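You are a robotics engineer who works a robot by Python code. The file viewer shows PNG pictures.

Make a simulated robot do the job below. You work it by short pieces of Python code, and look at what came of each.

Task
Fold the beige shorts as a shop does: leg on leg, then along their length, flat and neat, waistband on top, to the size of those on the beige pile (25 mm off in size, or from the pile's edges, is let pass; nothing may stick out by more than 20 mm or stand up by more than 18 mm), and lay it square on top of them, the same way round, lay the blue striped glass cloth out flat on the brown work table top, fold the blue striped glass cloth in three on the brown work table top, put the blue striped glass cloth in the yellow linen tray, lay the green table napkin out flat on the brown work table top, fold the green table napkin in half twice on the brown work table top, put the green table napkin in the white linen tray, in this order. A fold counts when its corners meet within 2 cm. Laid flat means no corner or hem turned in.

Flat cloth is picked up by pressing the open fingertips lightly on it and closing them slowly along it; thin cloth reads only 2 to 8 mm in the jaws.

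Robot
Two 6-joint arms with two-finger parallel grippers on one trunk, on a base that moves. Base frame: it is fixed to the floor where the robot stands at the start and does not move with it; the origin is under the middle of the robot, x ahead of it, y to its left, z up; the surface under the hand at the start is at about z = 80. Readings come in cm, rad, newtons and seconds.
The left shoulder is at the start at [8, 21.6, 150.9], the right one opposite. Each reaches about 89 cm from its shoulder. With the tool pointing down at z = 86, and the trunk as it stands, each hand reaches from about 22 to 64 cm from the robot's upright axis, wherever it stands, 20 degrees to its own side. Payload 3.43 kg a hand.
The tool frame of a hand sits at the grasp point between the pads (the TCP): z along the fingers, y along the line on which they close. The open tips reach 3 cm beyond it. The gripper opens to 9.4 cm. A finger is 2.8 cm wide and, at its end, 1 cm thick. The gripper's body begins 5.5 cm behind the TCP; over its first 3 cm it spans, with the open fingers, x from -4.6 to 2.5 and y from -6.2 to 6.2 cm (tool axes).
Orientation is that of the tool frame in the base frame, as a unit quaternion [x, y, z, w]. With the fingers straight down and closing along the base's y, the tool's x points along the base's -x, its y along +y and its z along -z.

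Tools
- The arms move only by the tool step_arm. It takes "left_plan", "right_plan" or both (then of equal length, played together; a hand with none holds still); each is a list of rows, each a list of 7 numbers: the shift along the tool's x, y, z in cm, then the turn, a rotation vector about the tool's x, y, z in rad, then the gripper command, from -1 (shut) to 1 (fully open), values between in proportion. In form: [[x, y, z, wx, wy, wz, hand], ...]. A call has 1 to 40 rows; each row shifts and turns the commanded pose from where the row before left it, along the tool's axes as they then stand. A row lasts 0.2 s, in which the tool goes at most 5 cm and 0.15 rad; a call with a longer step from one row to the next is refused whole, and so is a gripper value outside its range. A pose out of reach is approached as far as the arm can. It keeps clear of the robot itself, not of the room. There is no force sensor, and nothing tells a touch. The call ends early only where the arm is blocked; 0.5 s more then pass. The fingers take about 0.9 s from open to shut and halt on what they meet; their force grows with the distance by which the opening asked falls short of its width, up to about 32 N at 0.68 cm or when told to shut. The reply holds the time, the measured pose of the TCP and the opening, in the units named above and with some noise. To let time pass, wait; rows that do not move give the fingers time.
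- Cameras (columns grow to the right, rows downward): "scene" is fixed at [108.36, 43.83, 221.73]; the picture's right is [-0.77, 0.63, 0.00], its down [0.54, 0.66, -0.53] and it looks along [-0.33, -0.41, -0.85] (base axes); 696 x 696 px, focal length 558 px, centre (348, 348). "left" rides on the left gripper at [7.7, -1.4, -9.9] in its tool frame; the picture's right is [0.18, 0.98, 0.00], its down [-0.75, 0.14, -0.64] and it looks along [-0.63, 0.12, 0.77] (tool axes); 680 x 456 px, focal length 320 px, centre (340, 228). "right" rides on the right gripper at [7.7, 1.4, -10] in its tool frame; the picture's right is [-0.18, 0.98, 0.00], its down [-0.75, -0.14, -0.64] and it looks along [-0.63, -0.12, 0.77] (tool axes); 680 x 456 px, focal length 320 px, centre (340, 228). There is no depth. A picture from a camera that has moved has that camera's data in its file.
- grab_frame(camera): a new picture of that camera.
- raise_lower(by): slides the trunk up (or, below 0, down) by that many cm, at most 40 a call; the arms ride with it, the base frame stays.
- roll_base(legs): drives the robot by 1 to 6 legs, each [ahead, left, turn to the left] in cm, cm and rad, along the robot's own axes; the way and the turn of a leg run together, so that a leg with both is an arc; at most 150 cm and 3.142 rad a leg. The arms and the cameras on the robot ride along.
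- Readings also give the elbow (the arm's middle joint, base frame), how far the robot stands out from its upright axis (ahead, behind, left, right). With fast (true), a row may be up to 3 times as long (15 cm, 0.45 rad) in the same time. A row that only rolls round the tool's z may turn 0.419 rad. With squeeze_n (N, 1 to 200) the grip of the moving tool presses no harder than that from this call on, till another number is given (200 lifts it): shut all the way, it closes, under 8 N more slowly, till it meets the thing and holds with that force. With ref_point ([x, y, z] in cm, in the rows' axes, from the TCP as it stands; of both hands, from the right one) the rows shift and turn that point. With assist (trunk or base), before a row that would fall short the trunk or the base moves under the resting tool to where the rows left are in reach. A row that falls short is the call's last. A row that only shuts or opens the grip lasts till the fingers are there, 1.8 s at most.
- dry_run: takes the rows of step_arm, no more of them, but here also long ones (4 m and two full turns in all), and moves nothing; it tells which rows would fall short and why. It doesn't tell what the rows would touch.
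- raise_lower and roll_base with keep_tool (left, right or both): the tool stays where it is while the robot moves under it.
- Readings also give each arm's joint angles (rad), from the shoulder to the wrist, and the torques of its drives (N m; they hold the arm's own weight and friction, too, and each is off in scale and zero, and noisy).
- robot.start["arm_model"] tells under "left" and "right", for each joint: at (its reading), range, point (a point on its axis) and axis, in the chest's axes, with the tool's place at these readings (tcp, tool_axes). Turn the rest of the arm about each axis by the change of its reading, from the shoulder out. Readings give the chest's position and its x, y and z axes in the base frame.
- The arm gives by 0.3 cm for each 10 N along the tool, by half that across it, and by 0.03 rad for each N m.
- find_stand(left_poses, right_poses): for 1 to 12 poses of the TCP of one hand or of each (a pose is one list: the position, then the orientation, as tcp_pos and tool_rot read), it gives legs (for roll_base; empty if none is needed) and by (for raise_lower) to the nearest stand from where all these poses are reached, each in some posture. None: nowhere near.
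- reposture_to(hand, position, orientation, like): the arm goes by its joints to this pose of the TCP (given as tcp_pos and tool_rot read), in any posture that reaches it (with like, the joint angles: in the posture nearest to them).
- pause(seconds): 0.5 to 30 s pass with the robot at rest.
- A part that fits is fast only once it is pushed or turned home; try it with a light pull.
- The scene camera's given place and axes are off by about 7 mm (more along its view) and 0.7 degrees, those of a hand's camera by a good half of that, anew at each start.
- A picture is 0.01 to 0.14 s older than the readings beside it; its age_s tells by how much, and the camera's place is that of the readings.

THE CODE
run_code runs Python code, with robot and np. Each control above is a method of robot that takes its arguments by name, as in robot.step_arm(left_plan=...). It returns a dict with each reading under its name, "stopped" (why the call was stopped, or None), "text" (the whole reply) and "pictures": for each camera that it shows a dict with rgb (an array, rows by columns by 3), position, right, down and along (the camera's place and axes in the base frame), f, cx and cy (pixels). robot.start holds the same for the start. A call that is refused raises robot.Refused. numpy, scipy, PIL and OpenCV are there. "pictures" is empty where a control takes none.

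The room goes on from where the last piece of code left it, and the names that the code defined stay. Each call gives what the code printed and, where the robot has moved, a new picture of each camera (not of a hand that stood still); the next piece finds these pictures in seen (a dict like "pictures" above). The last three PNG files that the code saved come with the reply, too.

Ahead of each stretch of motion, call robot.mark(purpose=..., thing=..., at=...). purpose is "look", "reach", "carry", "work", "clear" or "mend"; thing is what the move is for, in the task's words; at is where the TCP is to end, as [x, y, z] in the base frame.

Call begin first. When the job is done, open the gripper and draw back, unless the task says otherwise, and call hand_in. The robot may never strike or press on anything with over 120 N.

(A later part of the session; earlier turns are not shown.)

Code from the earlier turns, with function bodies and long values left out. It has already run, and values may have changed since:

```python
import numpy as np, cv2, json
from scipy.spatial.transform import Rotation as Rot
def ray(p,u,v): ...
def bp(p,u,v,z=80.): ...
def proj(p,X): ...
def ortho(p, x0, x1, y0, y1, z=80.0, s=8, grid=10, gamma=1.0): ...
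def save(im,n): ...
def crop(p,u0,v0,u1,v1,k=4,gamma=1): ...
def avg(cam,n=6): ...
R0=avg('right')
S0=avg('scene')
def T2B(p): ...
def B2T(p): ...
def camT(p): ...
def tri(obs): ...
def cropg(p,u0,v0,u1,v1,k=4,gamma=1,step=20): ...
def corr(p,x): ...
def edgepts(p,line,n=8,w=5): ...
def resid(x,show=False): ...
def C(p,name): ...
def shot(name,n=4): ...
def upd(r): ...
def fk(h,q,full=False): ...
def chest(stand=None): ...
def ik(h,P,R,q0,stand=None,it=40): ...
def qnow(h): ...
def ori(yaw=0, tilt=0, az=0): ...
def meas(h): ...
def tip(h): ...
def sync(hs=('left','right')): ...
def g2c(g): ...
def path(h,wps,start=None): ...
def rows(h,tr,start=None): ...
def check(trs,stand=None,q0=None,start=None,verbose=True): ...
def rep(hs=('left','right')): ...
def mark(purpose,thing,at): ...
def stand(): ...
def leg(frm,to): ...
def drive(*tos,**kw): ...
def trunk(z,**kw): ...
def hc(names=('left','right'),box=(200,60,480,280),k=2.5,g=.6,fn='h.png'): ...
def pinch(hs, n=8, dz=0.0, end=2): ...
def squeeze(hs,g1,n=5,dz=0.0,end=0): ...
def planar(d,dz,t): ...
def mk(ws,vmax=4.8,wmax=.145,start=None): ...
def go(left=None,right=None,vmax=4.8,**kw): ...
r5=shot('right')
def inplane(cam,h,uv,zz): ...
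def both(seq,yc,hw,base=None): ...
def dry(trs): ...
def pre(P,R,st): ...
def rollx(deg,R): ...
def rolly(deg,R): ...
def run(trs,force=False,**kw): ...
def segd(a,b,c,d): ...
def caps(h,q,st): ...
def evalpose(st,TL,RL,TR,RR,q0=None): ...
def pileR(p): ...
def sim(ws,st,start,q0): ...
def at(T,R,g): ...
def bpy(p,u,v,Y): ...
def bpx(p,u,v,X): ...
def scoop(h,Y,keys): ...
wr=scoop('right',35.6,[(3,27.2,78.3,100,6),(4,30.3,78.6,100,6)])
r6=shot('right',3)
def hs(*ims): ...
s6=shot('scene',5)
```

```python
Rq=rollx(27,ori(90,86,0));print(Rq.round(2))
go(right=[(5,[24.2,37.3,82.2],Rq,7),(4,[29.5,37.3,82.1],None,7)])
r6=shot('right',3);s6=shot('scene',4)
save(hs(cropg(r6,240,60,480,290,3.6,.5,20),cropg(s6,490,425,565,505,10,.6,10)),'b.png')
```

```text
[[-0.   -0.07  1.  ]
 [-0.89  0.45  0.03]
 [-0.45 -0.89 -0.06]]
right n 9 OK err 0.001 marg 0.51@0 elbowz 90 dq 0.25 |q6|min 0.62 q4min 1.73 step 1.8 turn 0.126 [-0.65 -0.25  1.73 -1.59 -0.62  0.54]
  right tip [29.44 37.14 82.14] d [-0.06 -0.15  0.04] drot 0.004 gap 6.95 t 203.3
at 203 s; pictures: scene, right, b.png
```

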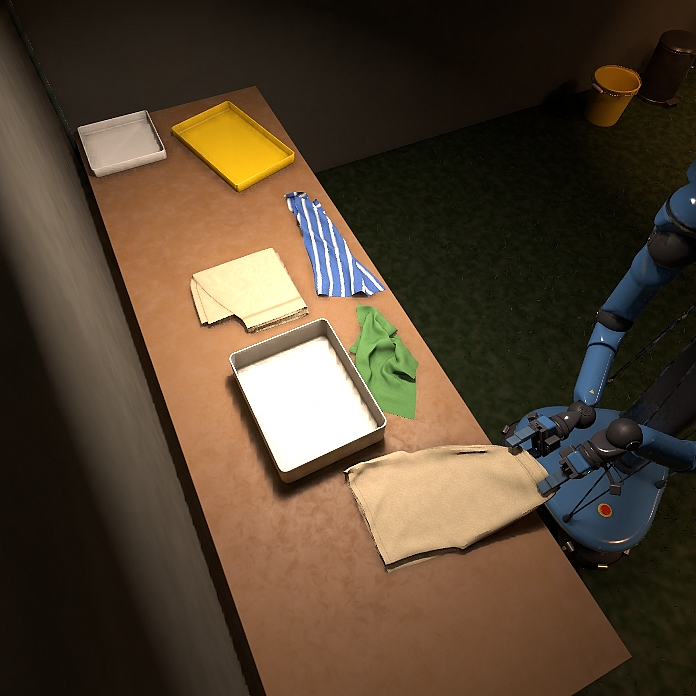

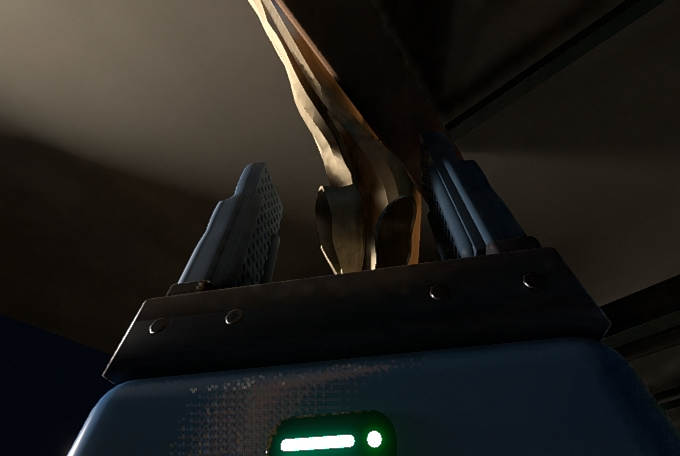

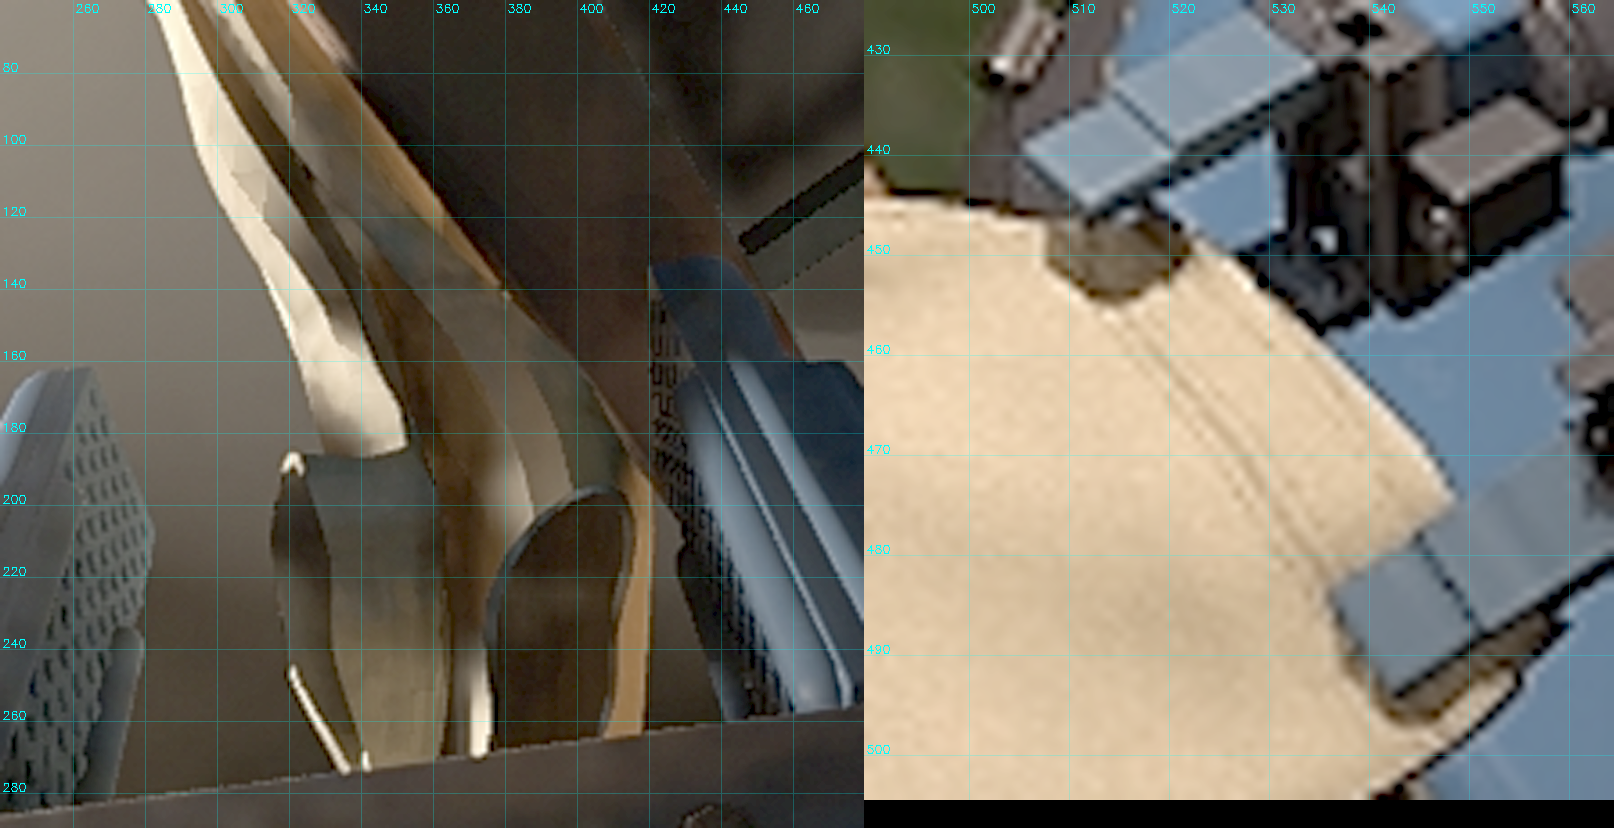

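```python
go(right=[(7,[29.5,37.5,81.7],None,0),(2,None,None,0)])
def recal(p_old,name,oldcal):
    return p_old
sP=C(S0,'scene');rP=C(R0,'right')
pts={'waist near':[(sP,60+988/4-.4,80+908/4-.4),(rP,47.5,51)],
'waist far':[(sP,60+750/4-.4,80+990/4-.4),(rP,119,206),(r5,465,96)],
'leg1':[(sP,60+593/4-.4,80+972/4-.4),(rP,101.5,255),(r5,412,143)],
'fold far':[(sP,60+533/4-.4,80+778/4-.4),(r5,298,157)],
'fold near':[(sP,60+850/4-.4,80+672/4-.4),(r5,221,12)]}
for k,v in pts.items(): print(k,tri(v))
save(hs(ortho(sP,52,94,-62,-22,z=82.1,s=18,gamma=2.2,grid=5),ortho(r5,52,94,-62,-22,z=82.1,s=18,gamma=1.8,grid=5)),'a.png')
hc(fn='b.png')
```

```text
right n 9 OK err 0.001 marg 0.83@0 elbowz 90 dq 0.00 |q6|min 0.62 q4min 1.72 step 0.1 turn 0.000 [-0.65 -0.25  1.72 -1.61 -0.63  0.56]
  right tip [29.52 37.35 81.63] d [ 0.02 -0.14 -0.06] drot 0.005 gap 0.91 t 206.2
waist near (array([ 58.2 , -30.06,  81.84]), array([0.09, 0.09]))
waist far (array([ 77.31, -30.1 ,  82.34]), array([0.27, 0.07, 0.22]))
leg1 (array([ 87.42, -36.99,  82.01]), array([0.13, 0.04, 0.1 ]))
fold far (array([ 85.81, -56.87,  82.53]), array([0.11, 0.11]))
fold near (array([ 58.88, -56.47,  82.68]), array([0.05, 0.05]))
at 206 s; pictures: scene, right, a.png, b.png
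```

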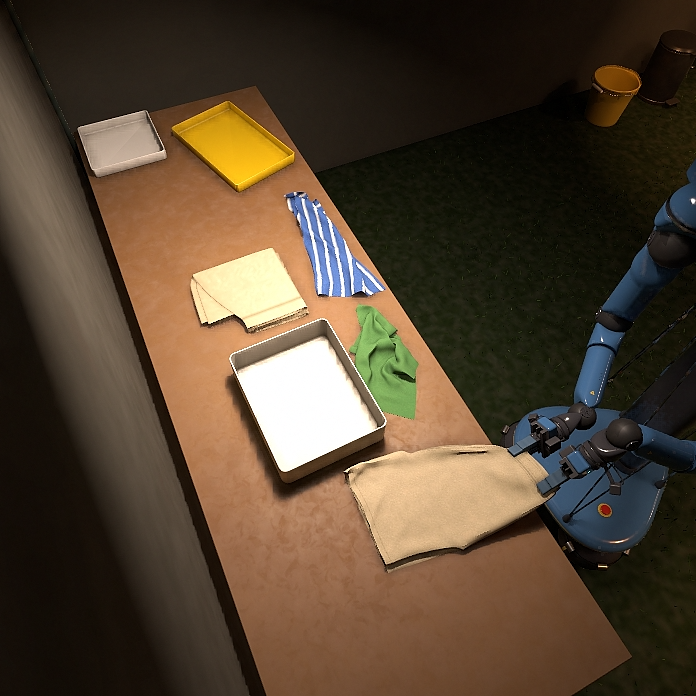

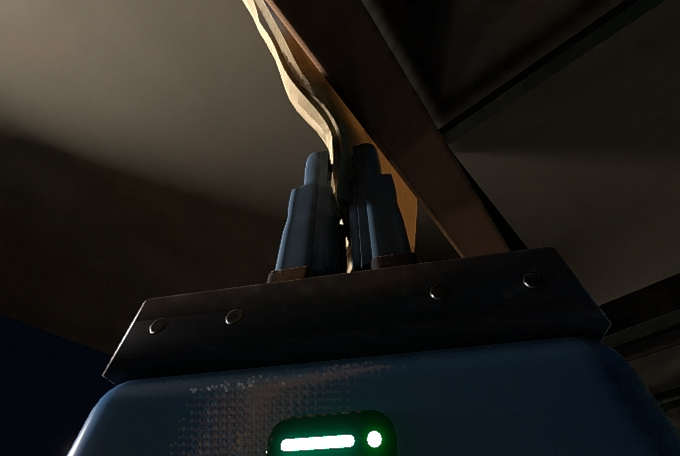

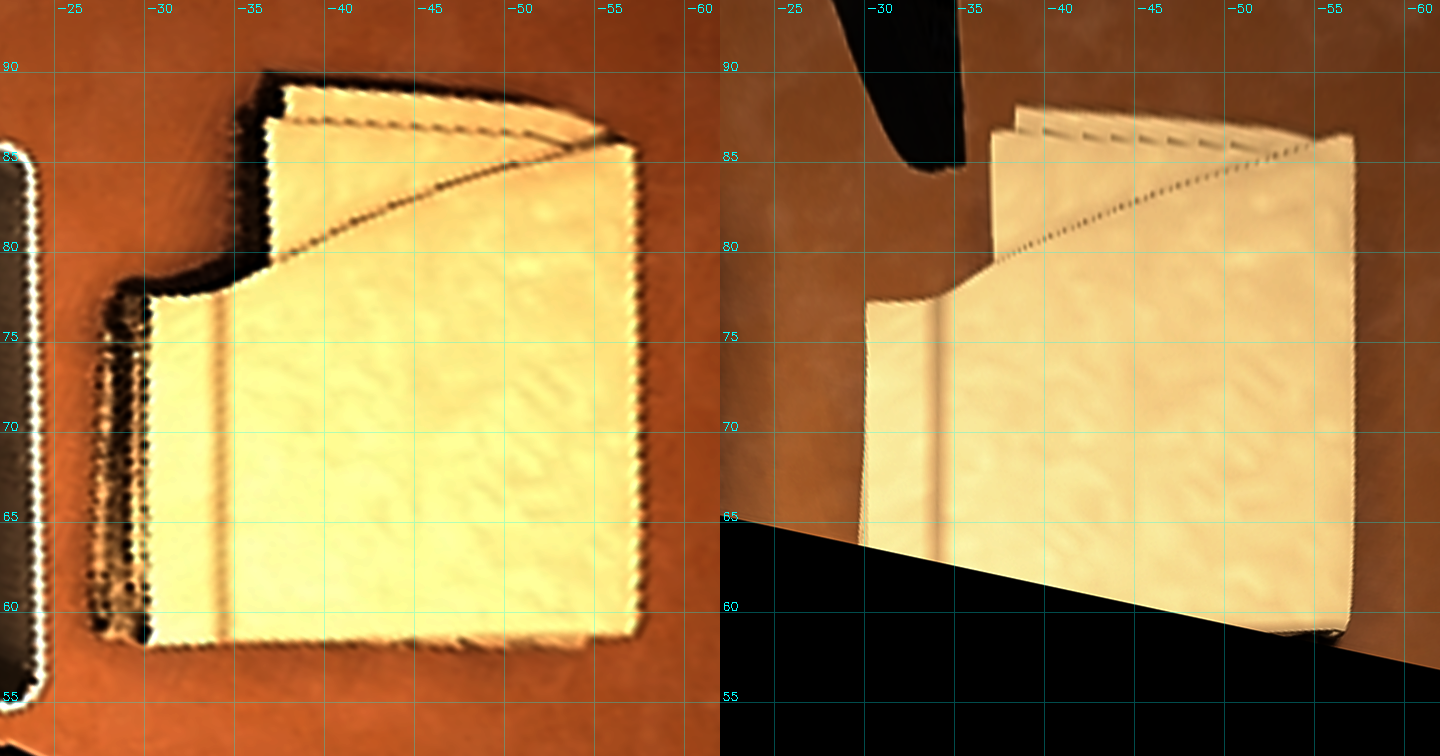

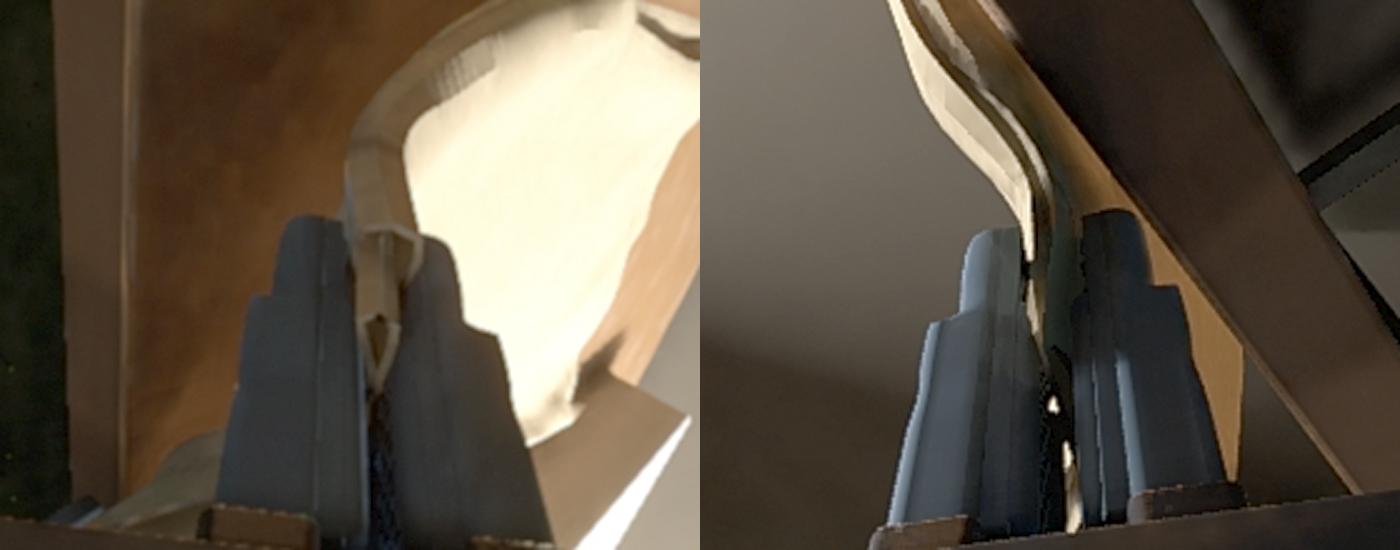

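```python
mark('carry','beige shorts (to the beige pile)',[60.8,-30,136])
go(left=[(4,[31.5,49.15,91],ori(-90,52,0),None),(5,[40,49.15,103],ori(-90,58,0),None)],right=[(4,[31.3,36.1,89.5],rollx(6,ori(90,62,0)),None),(5,[40,35.95,103],ori(90,58,0),None)])
trunk(145)
st3=(10,-80,42,145)
XL,XR=60.9,74.1
PL,RL=pre([XL,-31,135.5],pileR(60)[0],st3);PR,RR=pre([XR,-31,135.5],pileR(70)[1],st3);print(PL,PR)
def mid(f,z):
    c=(1-f)*np.array([42,42.5,0])+f*(PL+PR)/2;c[2]=z
    a=f*np.radians(48.4);d=np.array([-np.sin(a),np.cos(a),0])*6.6;Rz=Rot.from_euler('z',a).as_matrix()
    return (c+d,Rz@ori(-90,59,0)),(c-d,Rz@ori(90,59+11*f,0))
m1=mid(.2,129);m2=mid(.6,134)
go(left=[(4,*m1[0],None),(5,*m2[0],None),(6,PL,RL,None)],right=[(4,*m1[1],None),(5,*m2[1],None),(6,PR,RR,None)])
```

```text
left n 10 OK err 0.001 marg 0.36@5 elbowz 90 dq 0.10 |q6|min 1.31 q4min 2.14 step 4.0 turn 0.025 [-0.41  0.32  2.14 -0.34 -1.5  -1.32]
right n 10 OK err 0.001 marg 0.35@6 elbowz 90 dq 0.41 |q6|min 0.60 q4min 1.79 step 4.3 turn 0.133 [-0.41  0.32  2.15 -0.35 -1.5  -1.32]
  left tip [ 40.18  49.36 102.94] d [ 0.17  0.21 -0.06] drot 0.004 gap 0.81 t 208.7
  right tip [ 39.85  35.79 103.01] d [-0.14 -0.17  0.02] drot 0.004 gap 0.91 t 208.7
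trunk 144.6 None
[ 48.11979635  45.09366664 135.07      ] [ 58.00237017  36.34296755 135.07      ]
left n 15 OK err 0.000 marg 0.20@14 elbowz 112 dq 0.10 |q6|min 1.52 q4min 1.23 step 2.6 turn 0.070 [-0.61  1.04  1.23 -1.09 -1.81 -0.67]
right n 15 OK err 0.000 marg 0.41@0 elbowz 112 dq 0.10 |q6|min 1.32 q4min 1.35 step 3.0 turn 0.072 [ 0.02  0.92  1.35  0.83 -1.32 -2.21]
  left tip [ 47.9   45.31 135.14] d [-0.22  0.21  0.06] drot 0.005 gap 0.81 t 215.5
  right tip [ 57.91  36.28 135.2 ] d [-0.1  -0.05  0.13] drot 0.004 gap 0.91 t 215.5
at 216 s; pictures: scene, right, left
```

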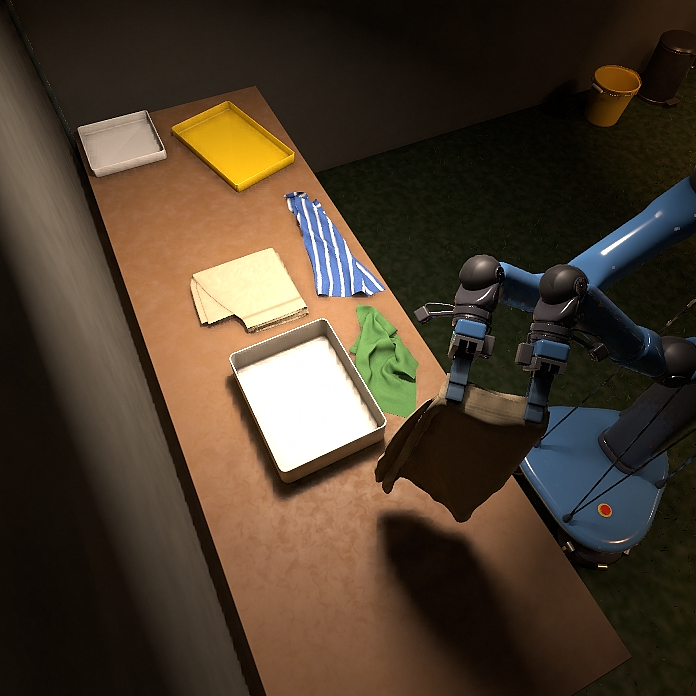

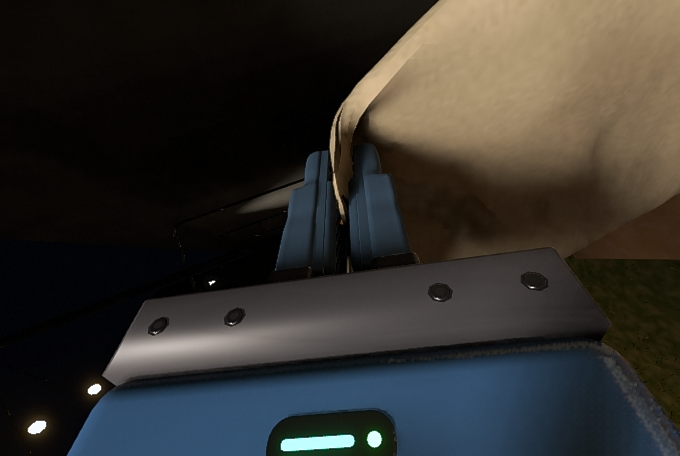

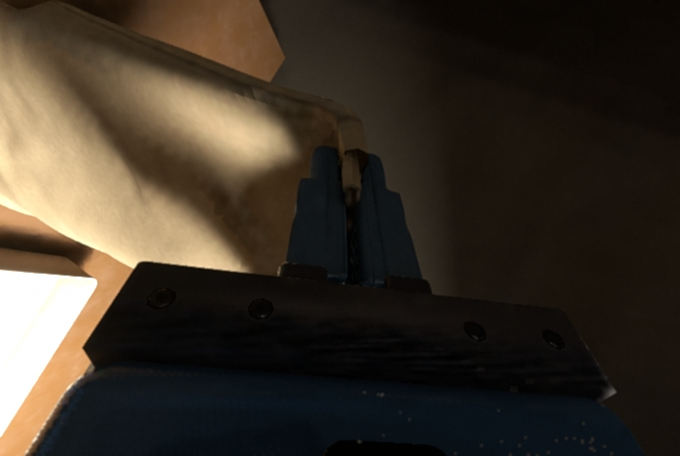

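```python
print('wall foot',bp(s6,318,172,0).round(0),bp(s6,545,102,0).round(0),'bucket',bp(s6,605,122,0).round(0))
r=drive(st3[:3]);rep()
r=upd(robot.pause(seconds=1))
s6=shot('scene',1)
save(cropg(s6,150,130,370,360,4,.7,20),'a.png')
```

```text
wall foot [  -9. -175.    0.] [-174. -175.    0.] bucket [-197. -142.   -0.]
drive [[-14.27, -128.43, 0.72]] stopped None stand [ 10.  -79.9] 42.0 deg z 144.6 dt 9.4
  left tip [ 60.86 -31.13 135.08] d [0. 0. 0.] drot 0.000 gap 0.81 t 224.9
  right tip [ 74.15 -31.27 135.17] d [0. 0. 0.] drot 0.000 gap 0.91 t 224.9
at 226 s; pictures: scene, right, left, a.png
```

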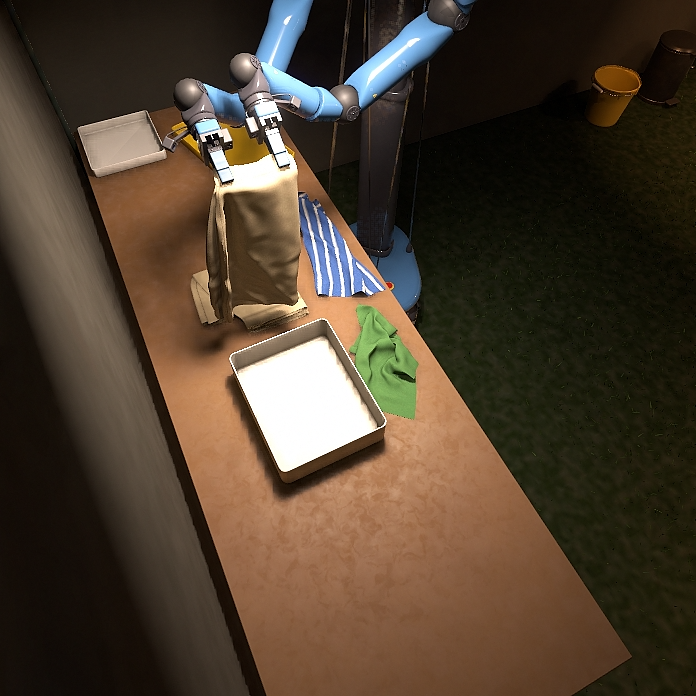

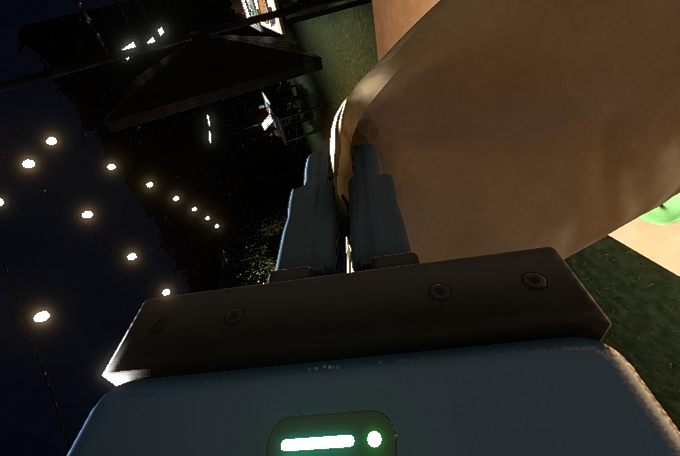

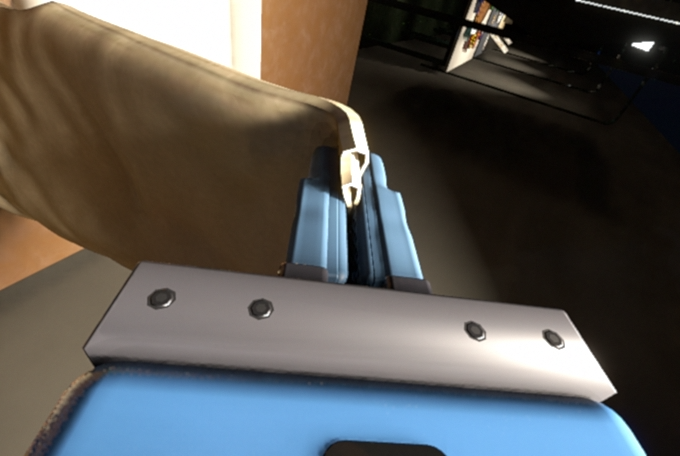

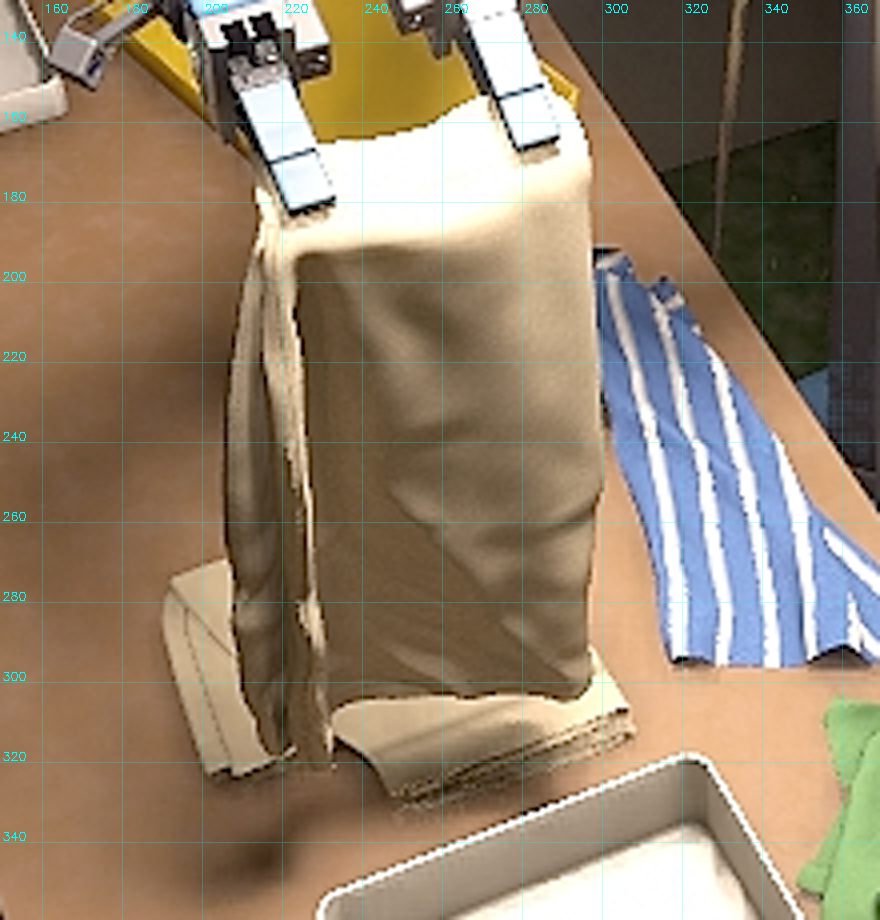

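```python
sync()
def lay(keys,xl=None,xr=None):
    xl=XL if xl is None else xl;xr=XR if xr is None else xr
    return dict(left=[(n,[xl,Y,z],pileR(p)[0],g) for n,Y,z,p,p2,g in keys],right=[(n,[xr,Y,z],pileR(p2)[1],g) for n,Y,z,p,p2,g in keys])
mark('work','beige shorts (lay the legs on the pile)',[61,-56,109])
go(**lay([(5,-35,127,54,67,None),(6,-45,121.5,47,62,None),(5,-51,115,34,54,None)]))
s6=shot('scene',3)
save(hs(cropg(s6,150,130,370,360,4,1,20),ortho(s6,50,95,-65,-20,z=82.8,s=18,gamma=1.2,grid=5)),'a.png')
```

```text
left n 16 BAD err 0.001 marg 0.00@15 elbowz 123 dq 0.06 |q6|min 1.82 q4min 1.19 step 2.3 turn 0.053 [-0.83  0.85  1.19 -0.66 -2.01 -0.21]
right n 16 OK err 0.001 marg 0.39@15 elbowz 114 dq 0.04 |q6|min 1.32 q4min 1.38 step 2.3 turn 0.032 [ 0.29  0.48  1.69  0.82 -1.61 -2.42]
Traceback (most recent call last):
  File "code74", line 7, in <module>
    go(**lay([(5,-35,127,54,67,None),(6,-45,121.5,47,62,None),(5,-51,115,34,54,None)]))
    ~~^^^^^^^^^^^^^^^^^^^^^^^^^^^^^^^^^^^^^^^^^^^^^^^^^^^^^^^^^^^^^^^^^^^^^^^^^^^^^^^^^
  File "code24", line 13, in go
    return run(mk({h:w for h,w in(('left',left),('right',right)) if w is not None},vmax),**kw)
  File "code55", line 3, in run
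    if not check(trs) and not force: raise Exception('not reachable')
                                     ^^^^^^^^^^^^^^^^^^^^^^^^^^^^^^^^
Exception: not reachable
at 226 s; pictures: none, as the robot has not moved
```

```python
def lay(keys,xl=None,xr=None):
    xl=XL if xl is None else xl;xr=XR if xr is None else xr
    return dict(left=[(n,[xl,Y,z],rolly(e,pileR(p)[0]),g) for n,Y,z,p,p2,e,g in keys],right=[(n,[xr,Y,z],pileR(p2)[1],g) for n,Y,z,p,p2,e,g in keys])
go(**lay([(5,-35,127,54,66,2,None),(6,-45,121.5,46,60,5,None),(5,-51,115,33,52,6,None)]))
s6=shot('scene',3)
save(hs(cropg(s6,150,130,370,360,4,1,20),ortho(s6,50,95,-65,-20,z=82.8,s=18,gamma=1.2,grid=5)),'a.png')
```

```text
left n 16 OK err 0.001 marg 0.04@15 elbowz 122 dq 0.06 |q6|min 1.82 q4min 1.24 step 2.3 turn 0.053 [-0.82  0.79  1.32 -0.64 -1.97 -0.18]
right n 16 OK err 0.001 marg 0.37@15 elbowz 114 dq 0.04 |q6|min 1.33 q4min 1.38 step 2.3 turn 0.032 [ 0.28  0.49  1.69  0.79 -1.64 -2.41]
  left tip [ 60.79 -50.93 115.15] d [-0.1   0.06  0.15] drot 0.006 gap 0.8 t 230.8
  right tip [ 74.25 -50.86 115.09] d [0.15 0.14 0.09] drot 0.003 gap 0.91 t 230.8
at 231 s; pictures: scene, right, left, a.png
```

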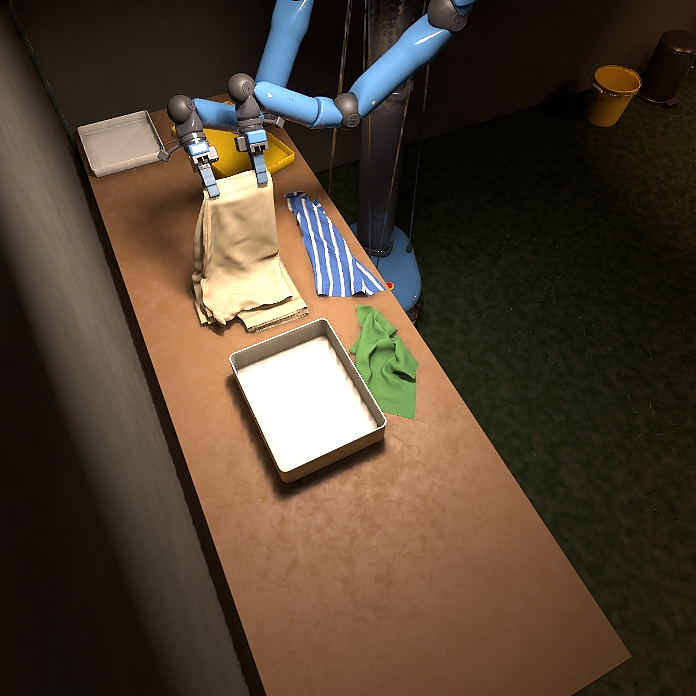

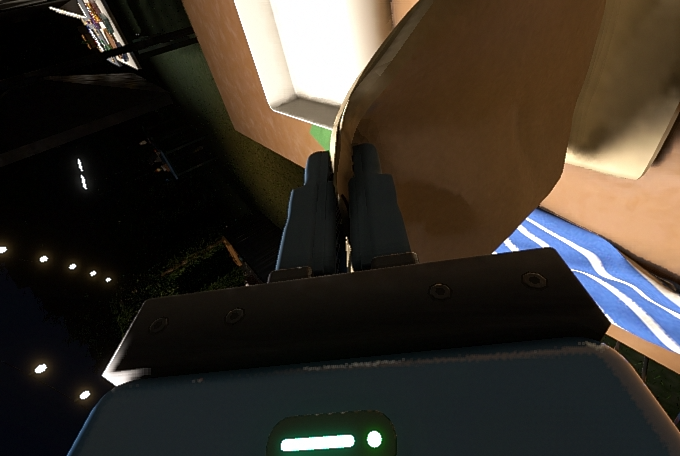

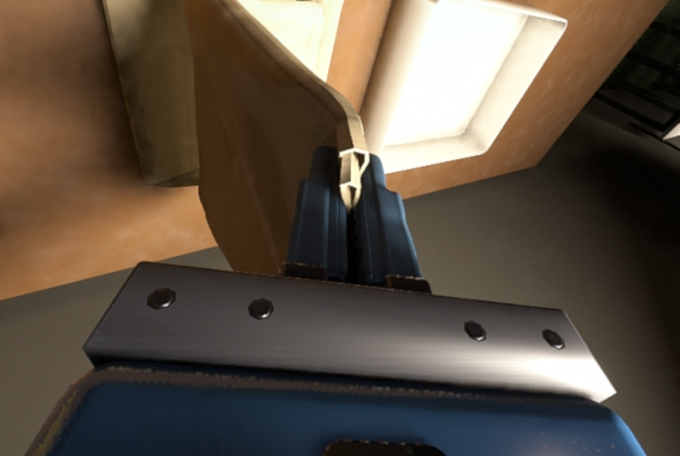

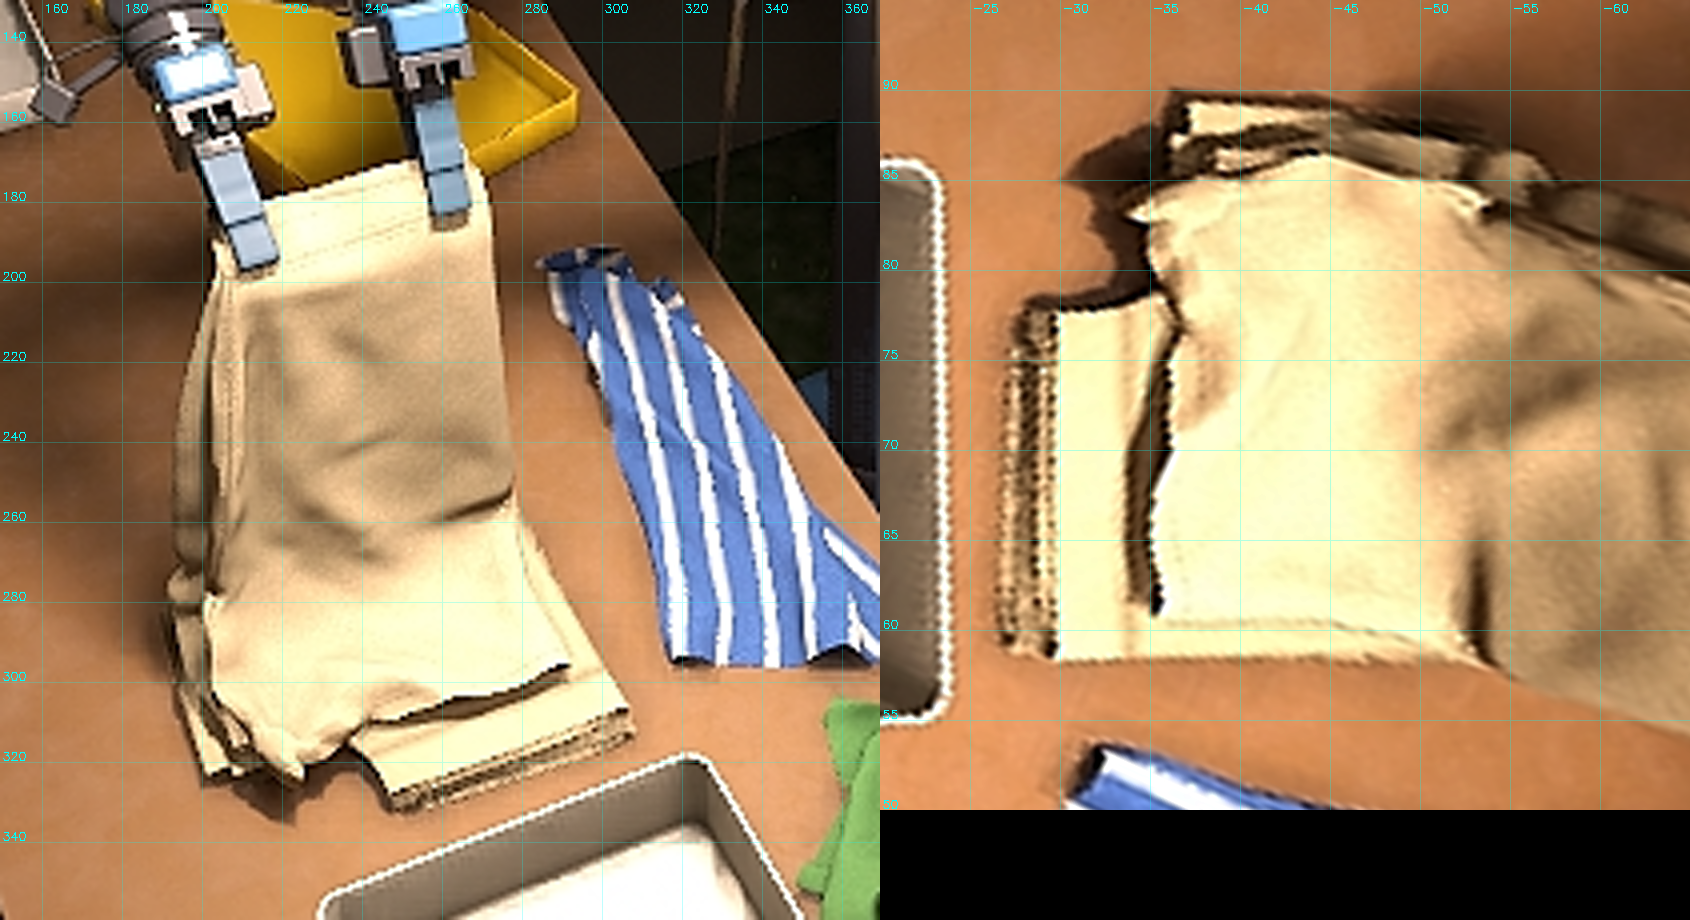

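```python
go(**lay([(6,-59,111,24,46,8,None)],XL+1.2,XR+1.2))
s6=shot('scene',3)
save(hs(cropg(s6,170,190,330,350,5.5,1.2,20),ortho(s6,50,95,-65,-20,z=83.3,s=18,gamma=1.4,grid=5)),'a.png')
```

```text
left n 6 OK err 0.000 marg 0.04@0 elbowz 122 dq 0.05 |q6|min 1.92 q4min 1.24 step 2.1 turn 0.033 [-0.9   0.79  1.24 -0.47 -1.92  0.01]
right n 6 OK err 0.001 marg 0.25@5 elbowz 113 dq 0.03 |q6|min 1.65 q4min 1.69 step 2.1 turn 0.021 [ 0.41  0.43  1.71  0.77 -1.76 -2.52]
  left tip [ 62.07 -59.02 111.08] d [-0.02 -0.02  0.09] drot 0.003 gap 0.8 t 233.0
  right tip [ 75.32 -59.17 111.16] d [ 0.02 -0.16  0.17] drot 0.005 gap 0.91 t 233.0
at 233 s; pictures: scene, right, left, a.png
```

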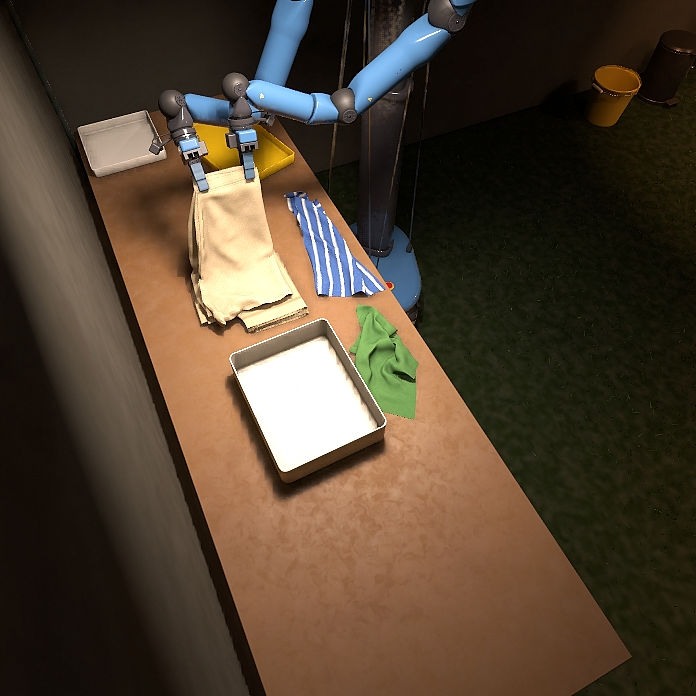

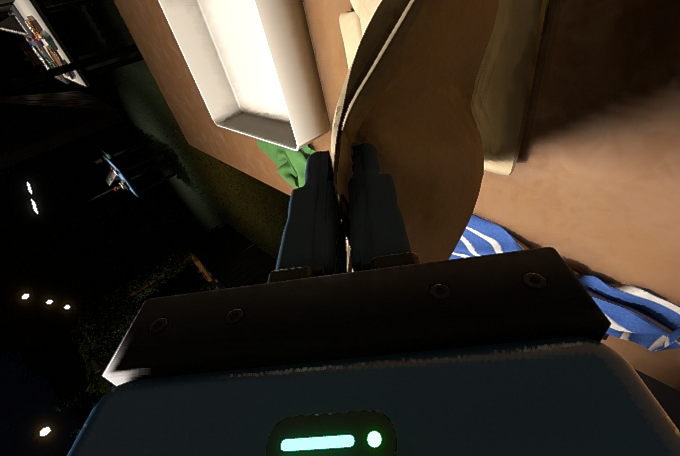

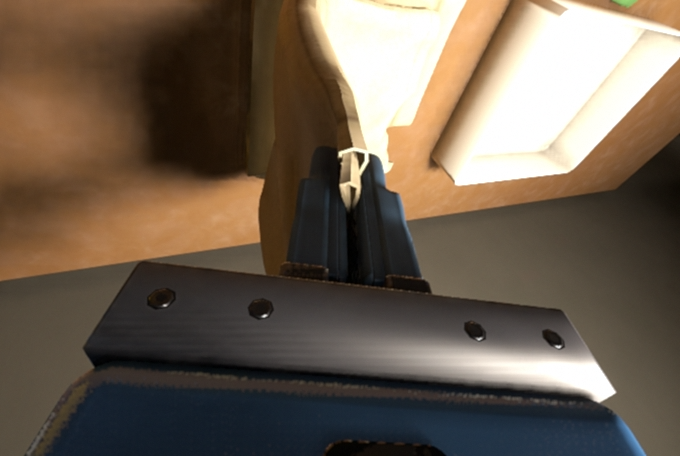

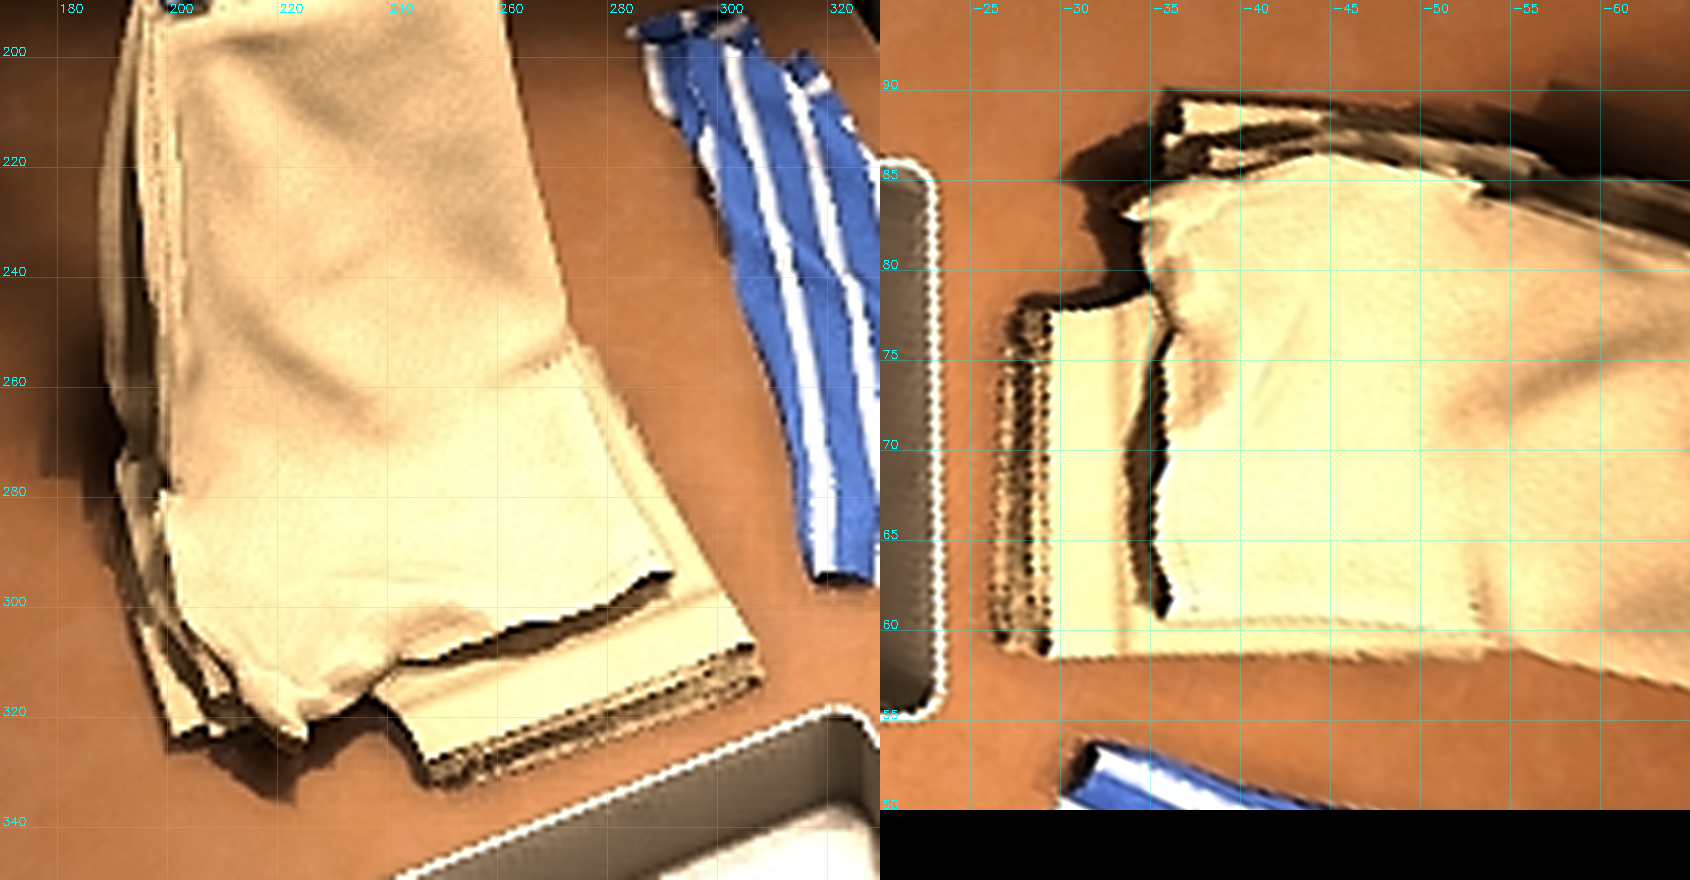

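```python
mark('work','beige shorts (fold along their length, waistband on top)',[61,-33.7,88])
go(**lay([(3,-57,107,17,39,8,None),(4,-52,105.5,8,30,8,None)],XL+.5,XR+.5))
trunk(138)
s=stand();drive((s[0],s[1]+12,np.degrees(s[2])));rep()
s6=shot('scene',3)
save(hs(cropg(s6,170,190,330,350,5.5,1.2,20),ortho(s6,50,95,-65,-20,z=83.3,s=18,gamma=1.4,grid=5)),'a.png')
```

```text
left n 7 OK err 0.001 marg 0.09@0 elbowz 119 dq 0.05 |q6|min 1.83 q4min 1.25 step 2.0 turn 0.045 [-0.67  0.7   1.28 -0.14 -1.83 -0.09]
right n 7 OK err 0.001 marg 0.25@0 elbowz 113 dq 0.05 |q6|min 1.71 q4min 1.49 step 1.9 turn 0.045 [ 0.18  0.53  1.49  0.45 -1.72 -2.46]
  left tip [ 61.31 -52.01 105.68] d [-0.09 -0.    0.18] drot 0.004 gap 0.82 t 235.3
  right tip [ 74.56 -51.94 105.66] d [-0.03  0.05  0.15] drot 0.005 gap 0.9 t 235.3
trunk 137.9 None
drive [[8.03, 8.92, 0.0]] stopped None stand [ 10.  -67.6] 41.9 deg z 138.0 dt 1.5
  left tip [ 61.41 -39.79  99.  ] d [0. 0. 0.] drot 0.000 gap 0.82 t 238.2
  right tip [ 74.76 -39.71  98.96] d [0. 0. 0.] drot 0.000 gap 0.9 t 238.2
at 239 s; pictures: scene, right, left, a.png
```

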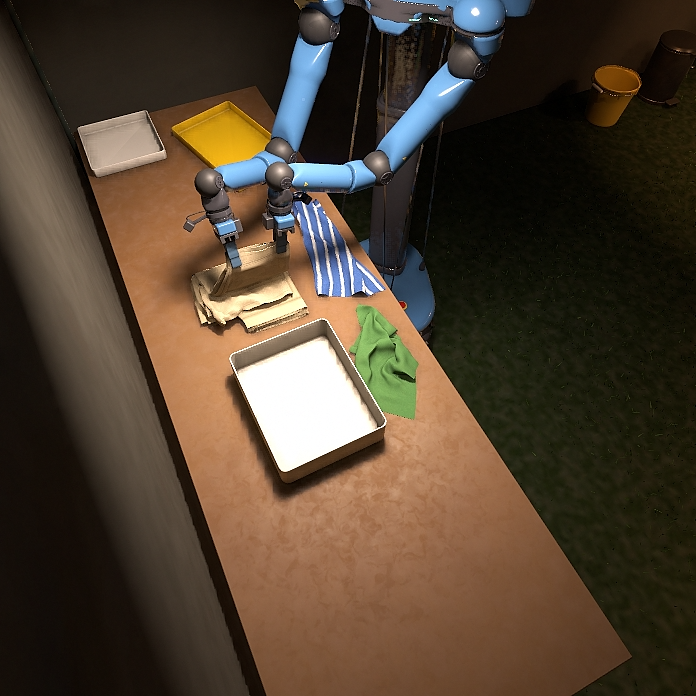

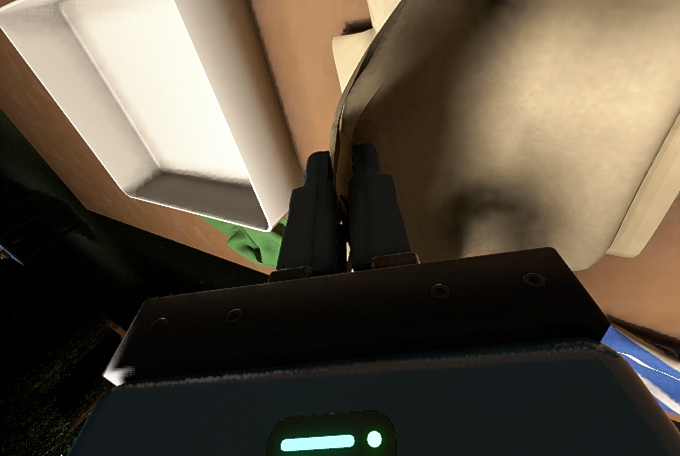

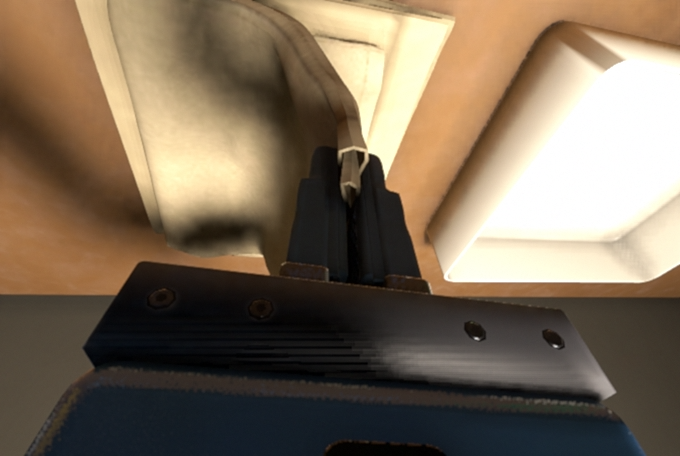

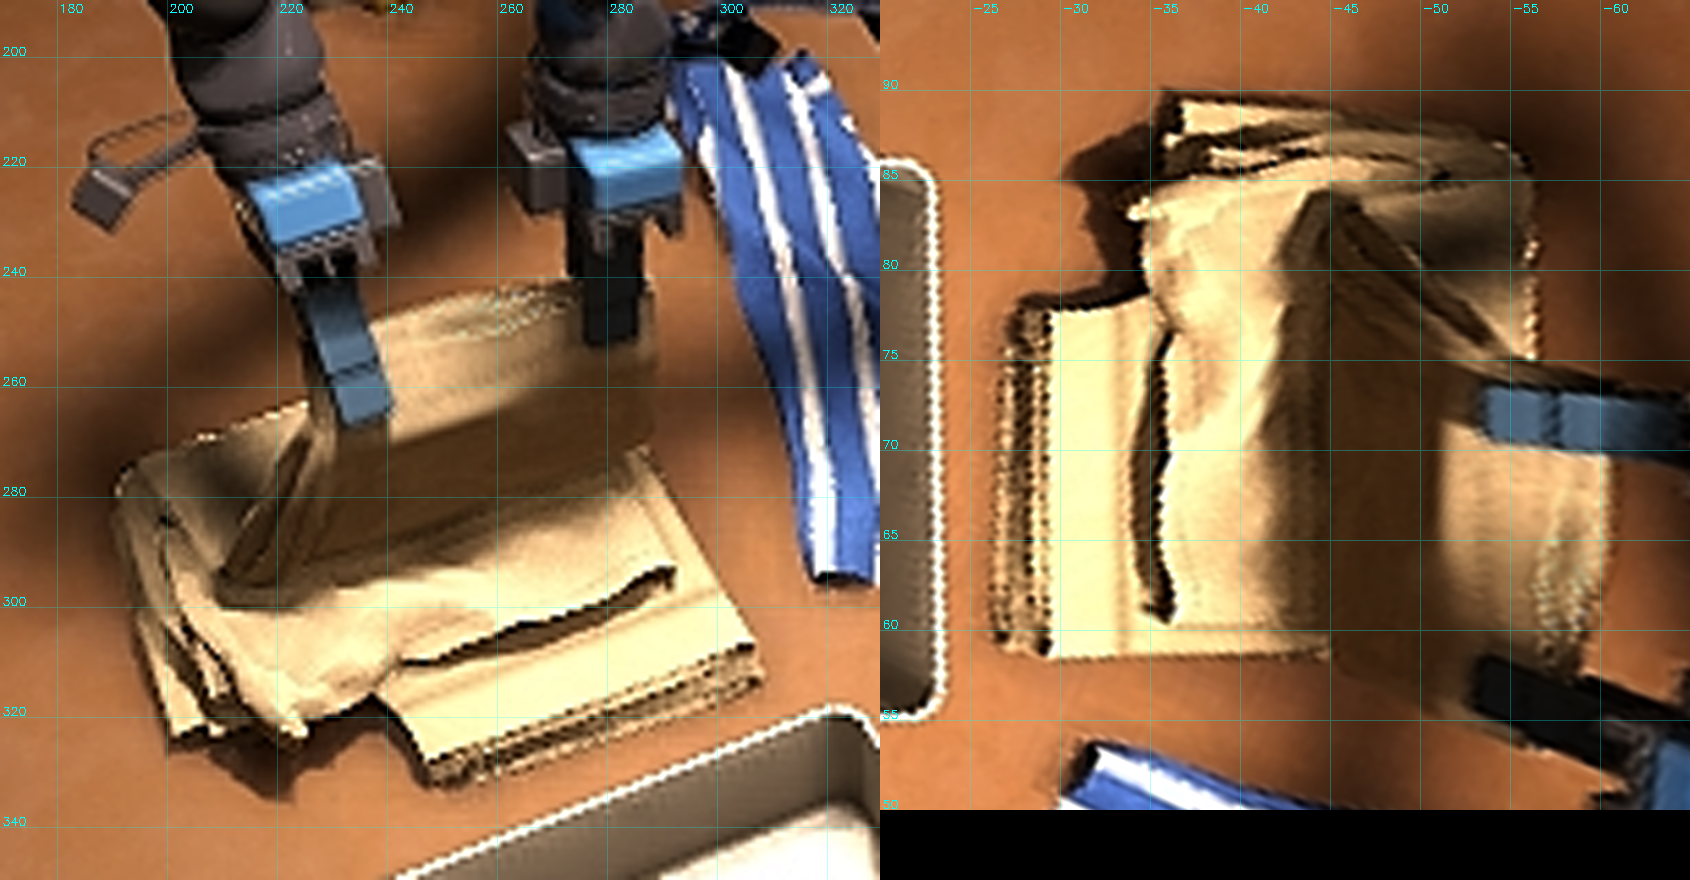

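```python
l6=shot('left',3);r6=shot('right',3)
print('pile edge',bp(l6,80,0,82).round(1),bp(l6,150,225,82).round(1),' fold',bp(l6,110,10,83.7).round(1),bp(l6,163,228,83.7).round(1))
print('pile edge',bp(r6,680,140,82).round(1),bp(r6,645,245,82).round(1),' fold',bp(r6,680,110,83.7).round(1),bp(r6,612,250,83.7).round(1))
go(**lay([(4,-36.5,92,0,20,8,None),(4,-34.6,86.5,-8,10,8,None)],XL+.2,XR+.2))
l6=shot('left',3);r6=shot('right',3);s6=shot('scene',3)
save(hs(cropg(s6,170,190,330,350,5.5,1.2,20),ortho(s6,50,95,-65,-20,z=84,s=18,gamma=1.4,grid=5)),'a.png')
save(hs(ortho(l6,55,92,-62,-25,z=83.7,s=20,gamma=1.4,grid=2),ortho(r6,55,92,-62,-25,z=83.7,s=20,gamma=1.0,grid=2)),'b.png')
```

```text
pile edge [ 61.3 -56.8  82. ] [ 85.  -57.3  82. ]  fold [ 61.1 -54.4  83.7] [ 83.5 -55.2  83.7]
pile edge [ 69.1 -55.7  82. ] [ 59.7 -56.9  82. ]  fold [ 71.8 -54.6  83.7] [ 59.9 -54.6  83.7]
left n 8 OK err 0.001 marg 0.19@0 elbowz 112 dq 0.08 |q6|min 1.48 q4min 0.87 step 2.6 turn 0.040 [-0.47  0.71  0.87  0.17 -1.48 -0.28]
right n 8 OK err 0.001 marg 0.30@0 elbowz 109 dq 0.12 |q6|min 1.43 q4min 0.79 step 2.5 turn 0.050 [-0.    0.76  0.79  0.13 -1.43 -2.42]
  left tip [ 60.97 -34.88  86.69] d [-0.14 -0.3   0.19] drot 0.009 gap 0.81 t 241.8
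  right tip [ 74.44 -34.94  86.43] d [ 0.13 -0.36 -0.07] drot 0.007 gap 0.9 t 241.8
at 242 s; pictures: scene, right, left, a.png, b.png
```

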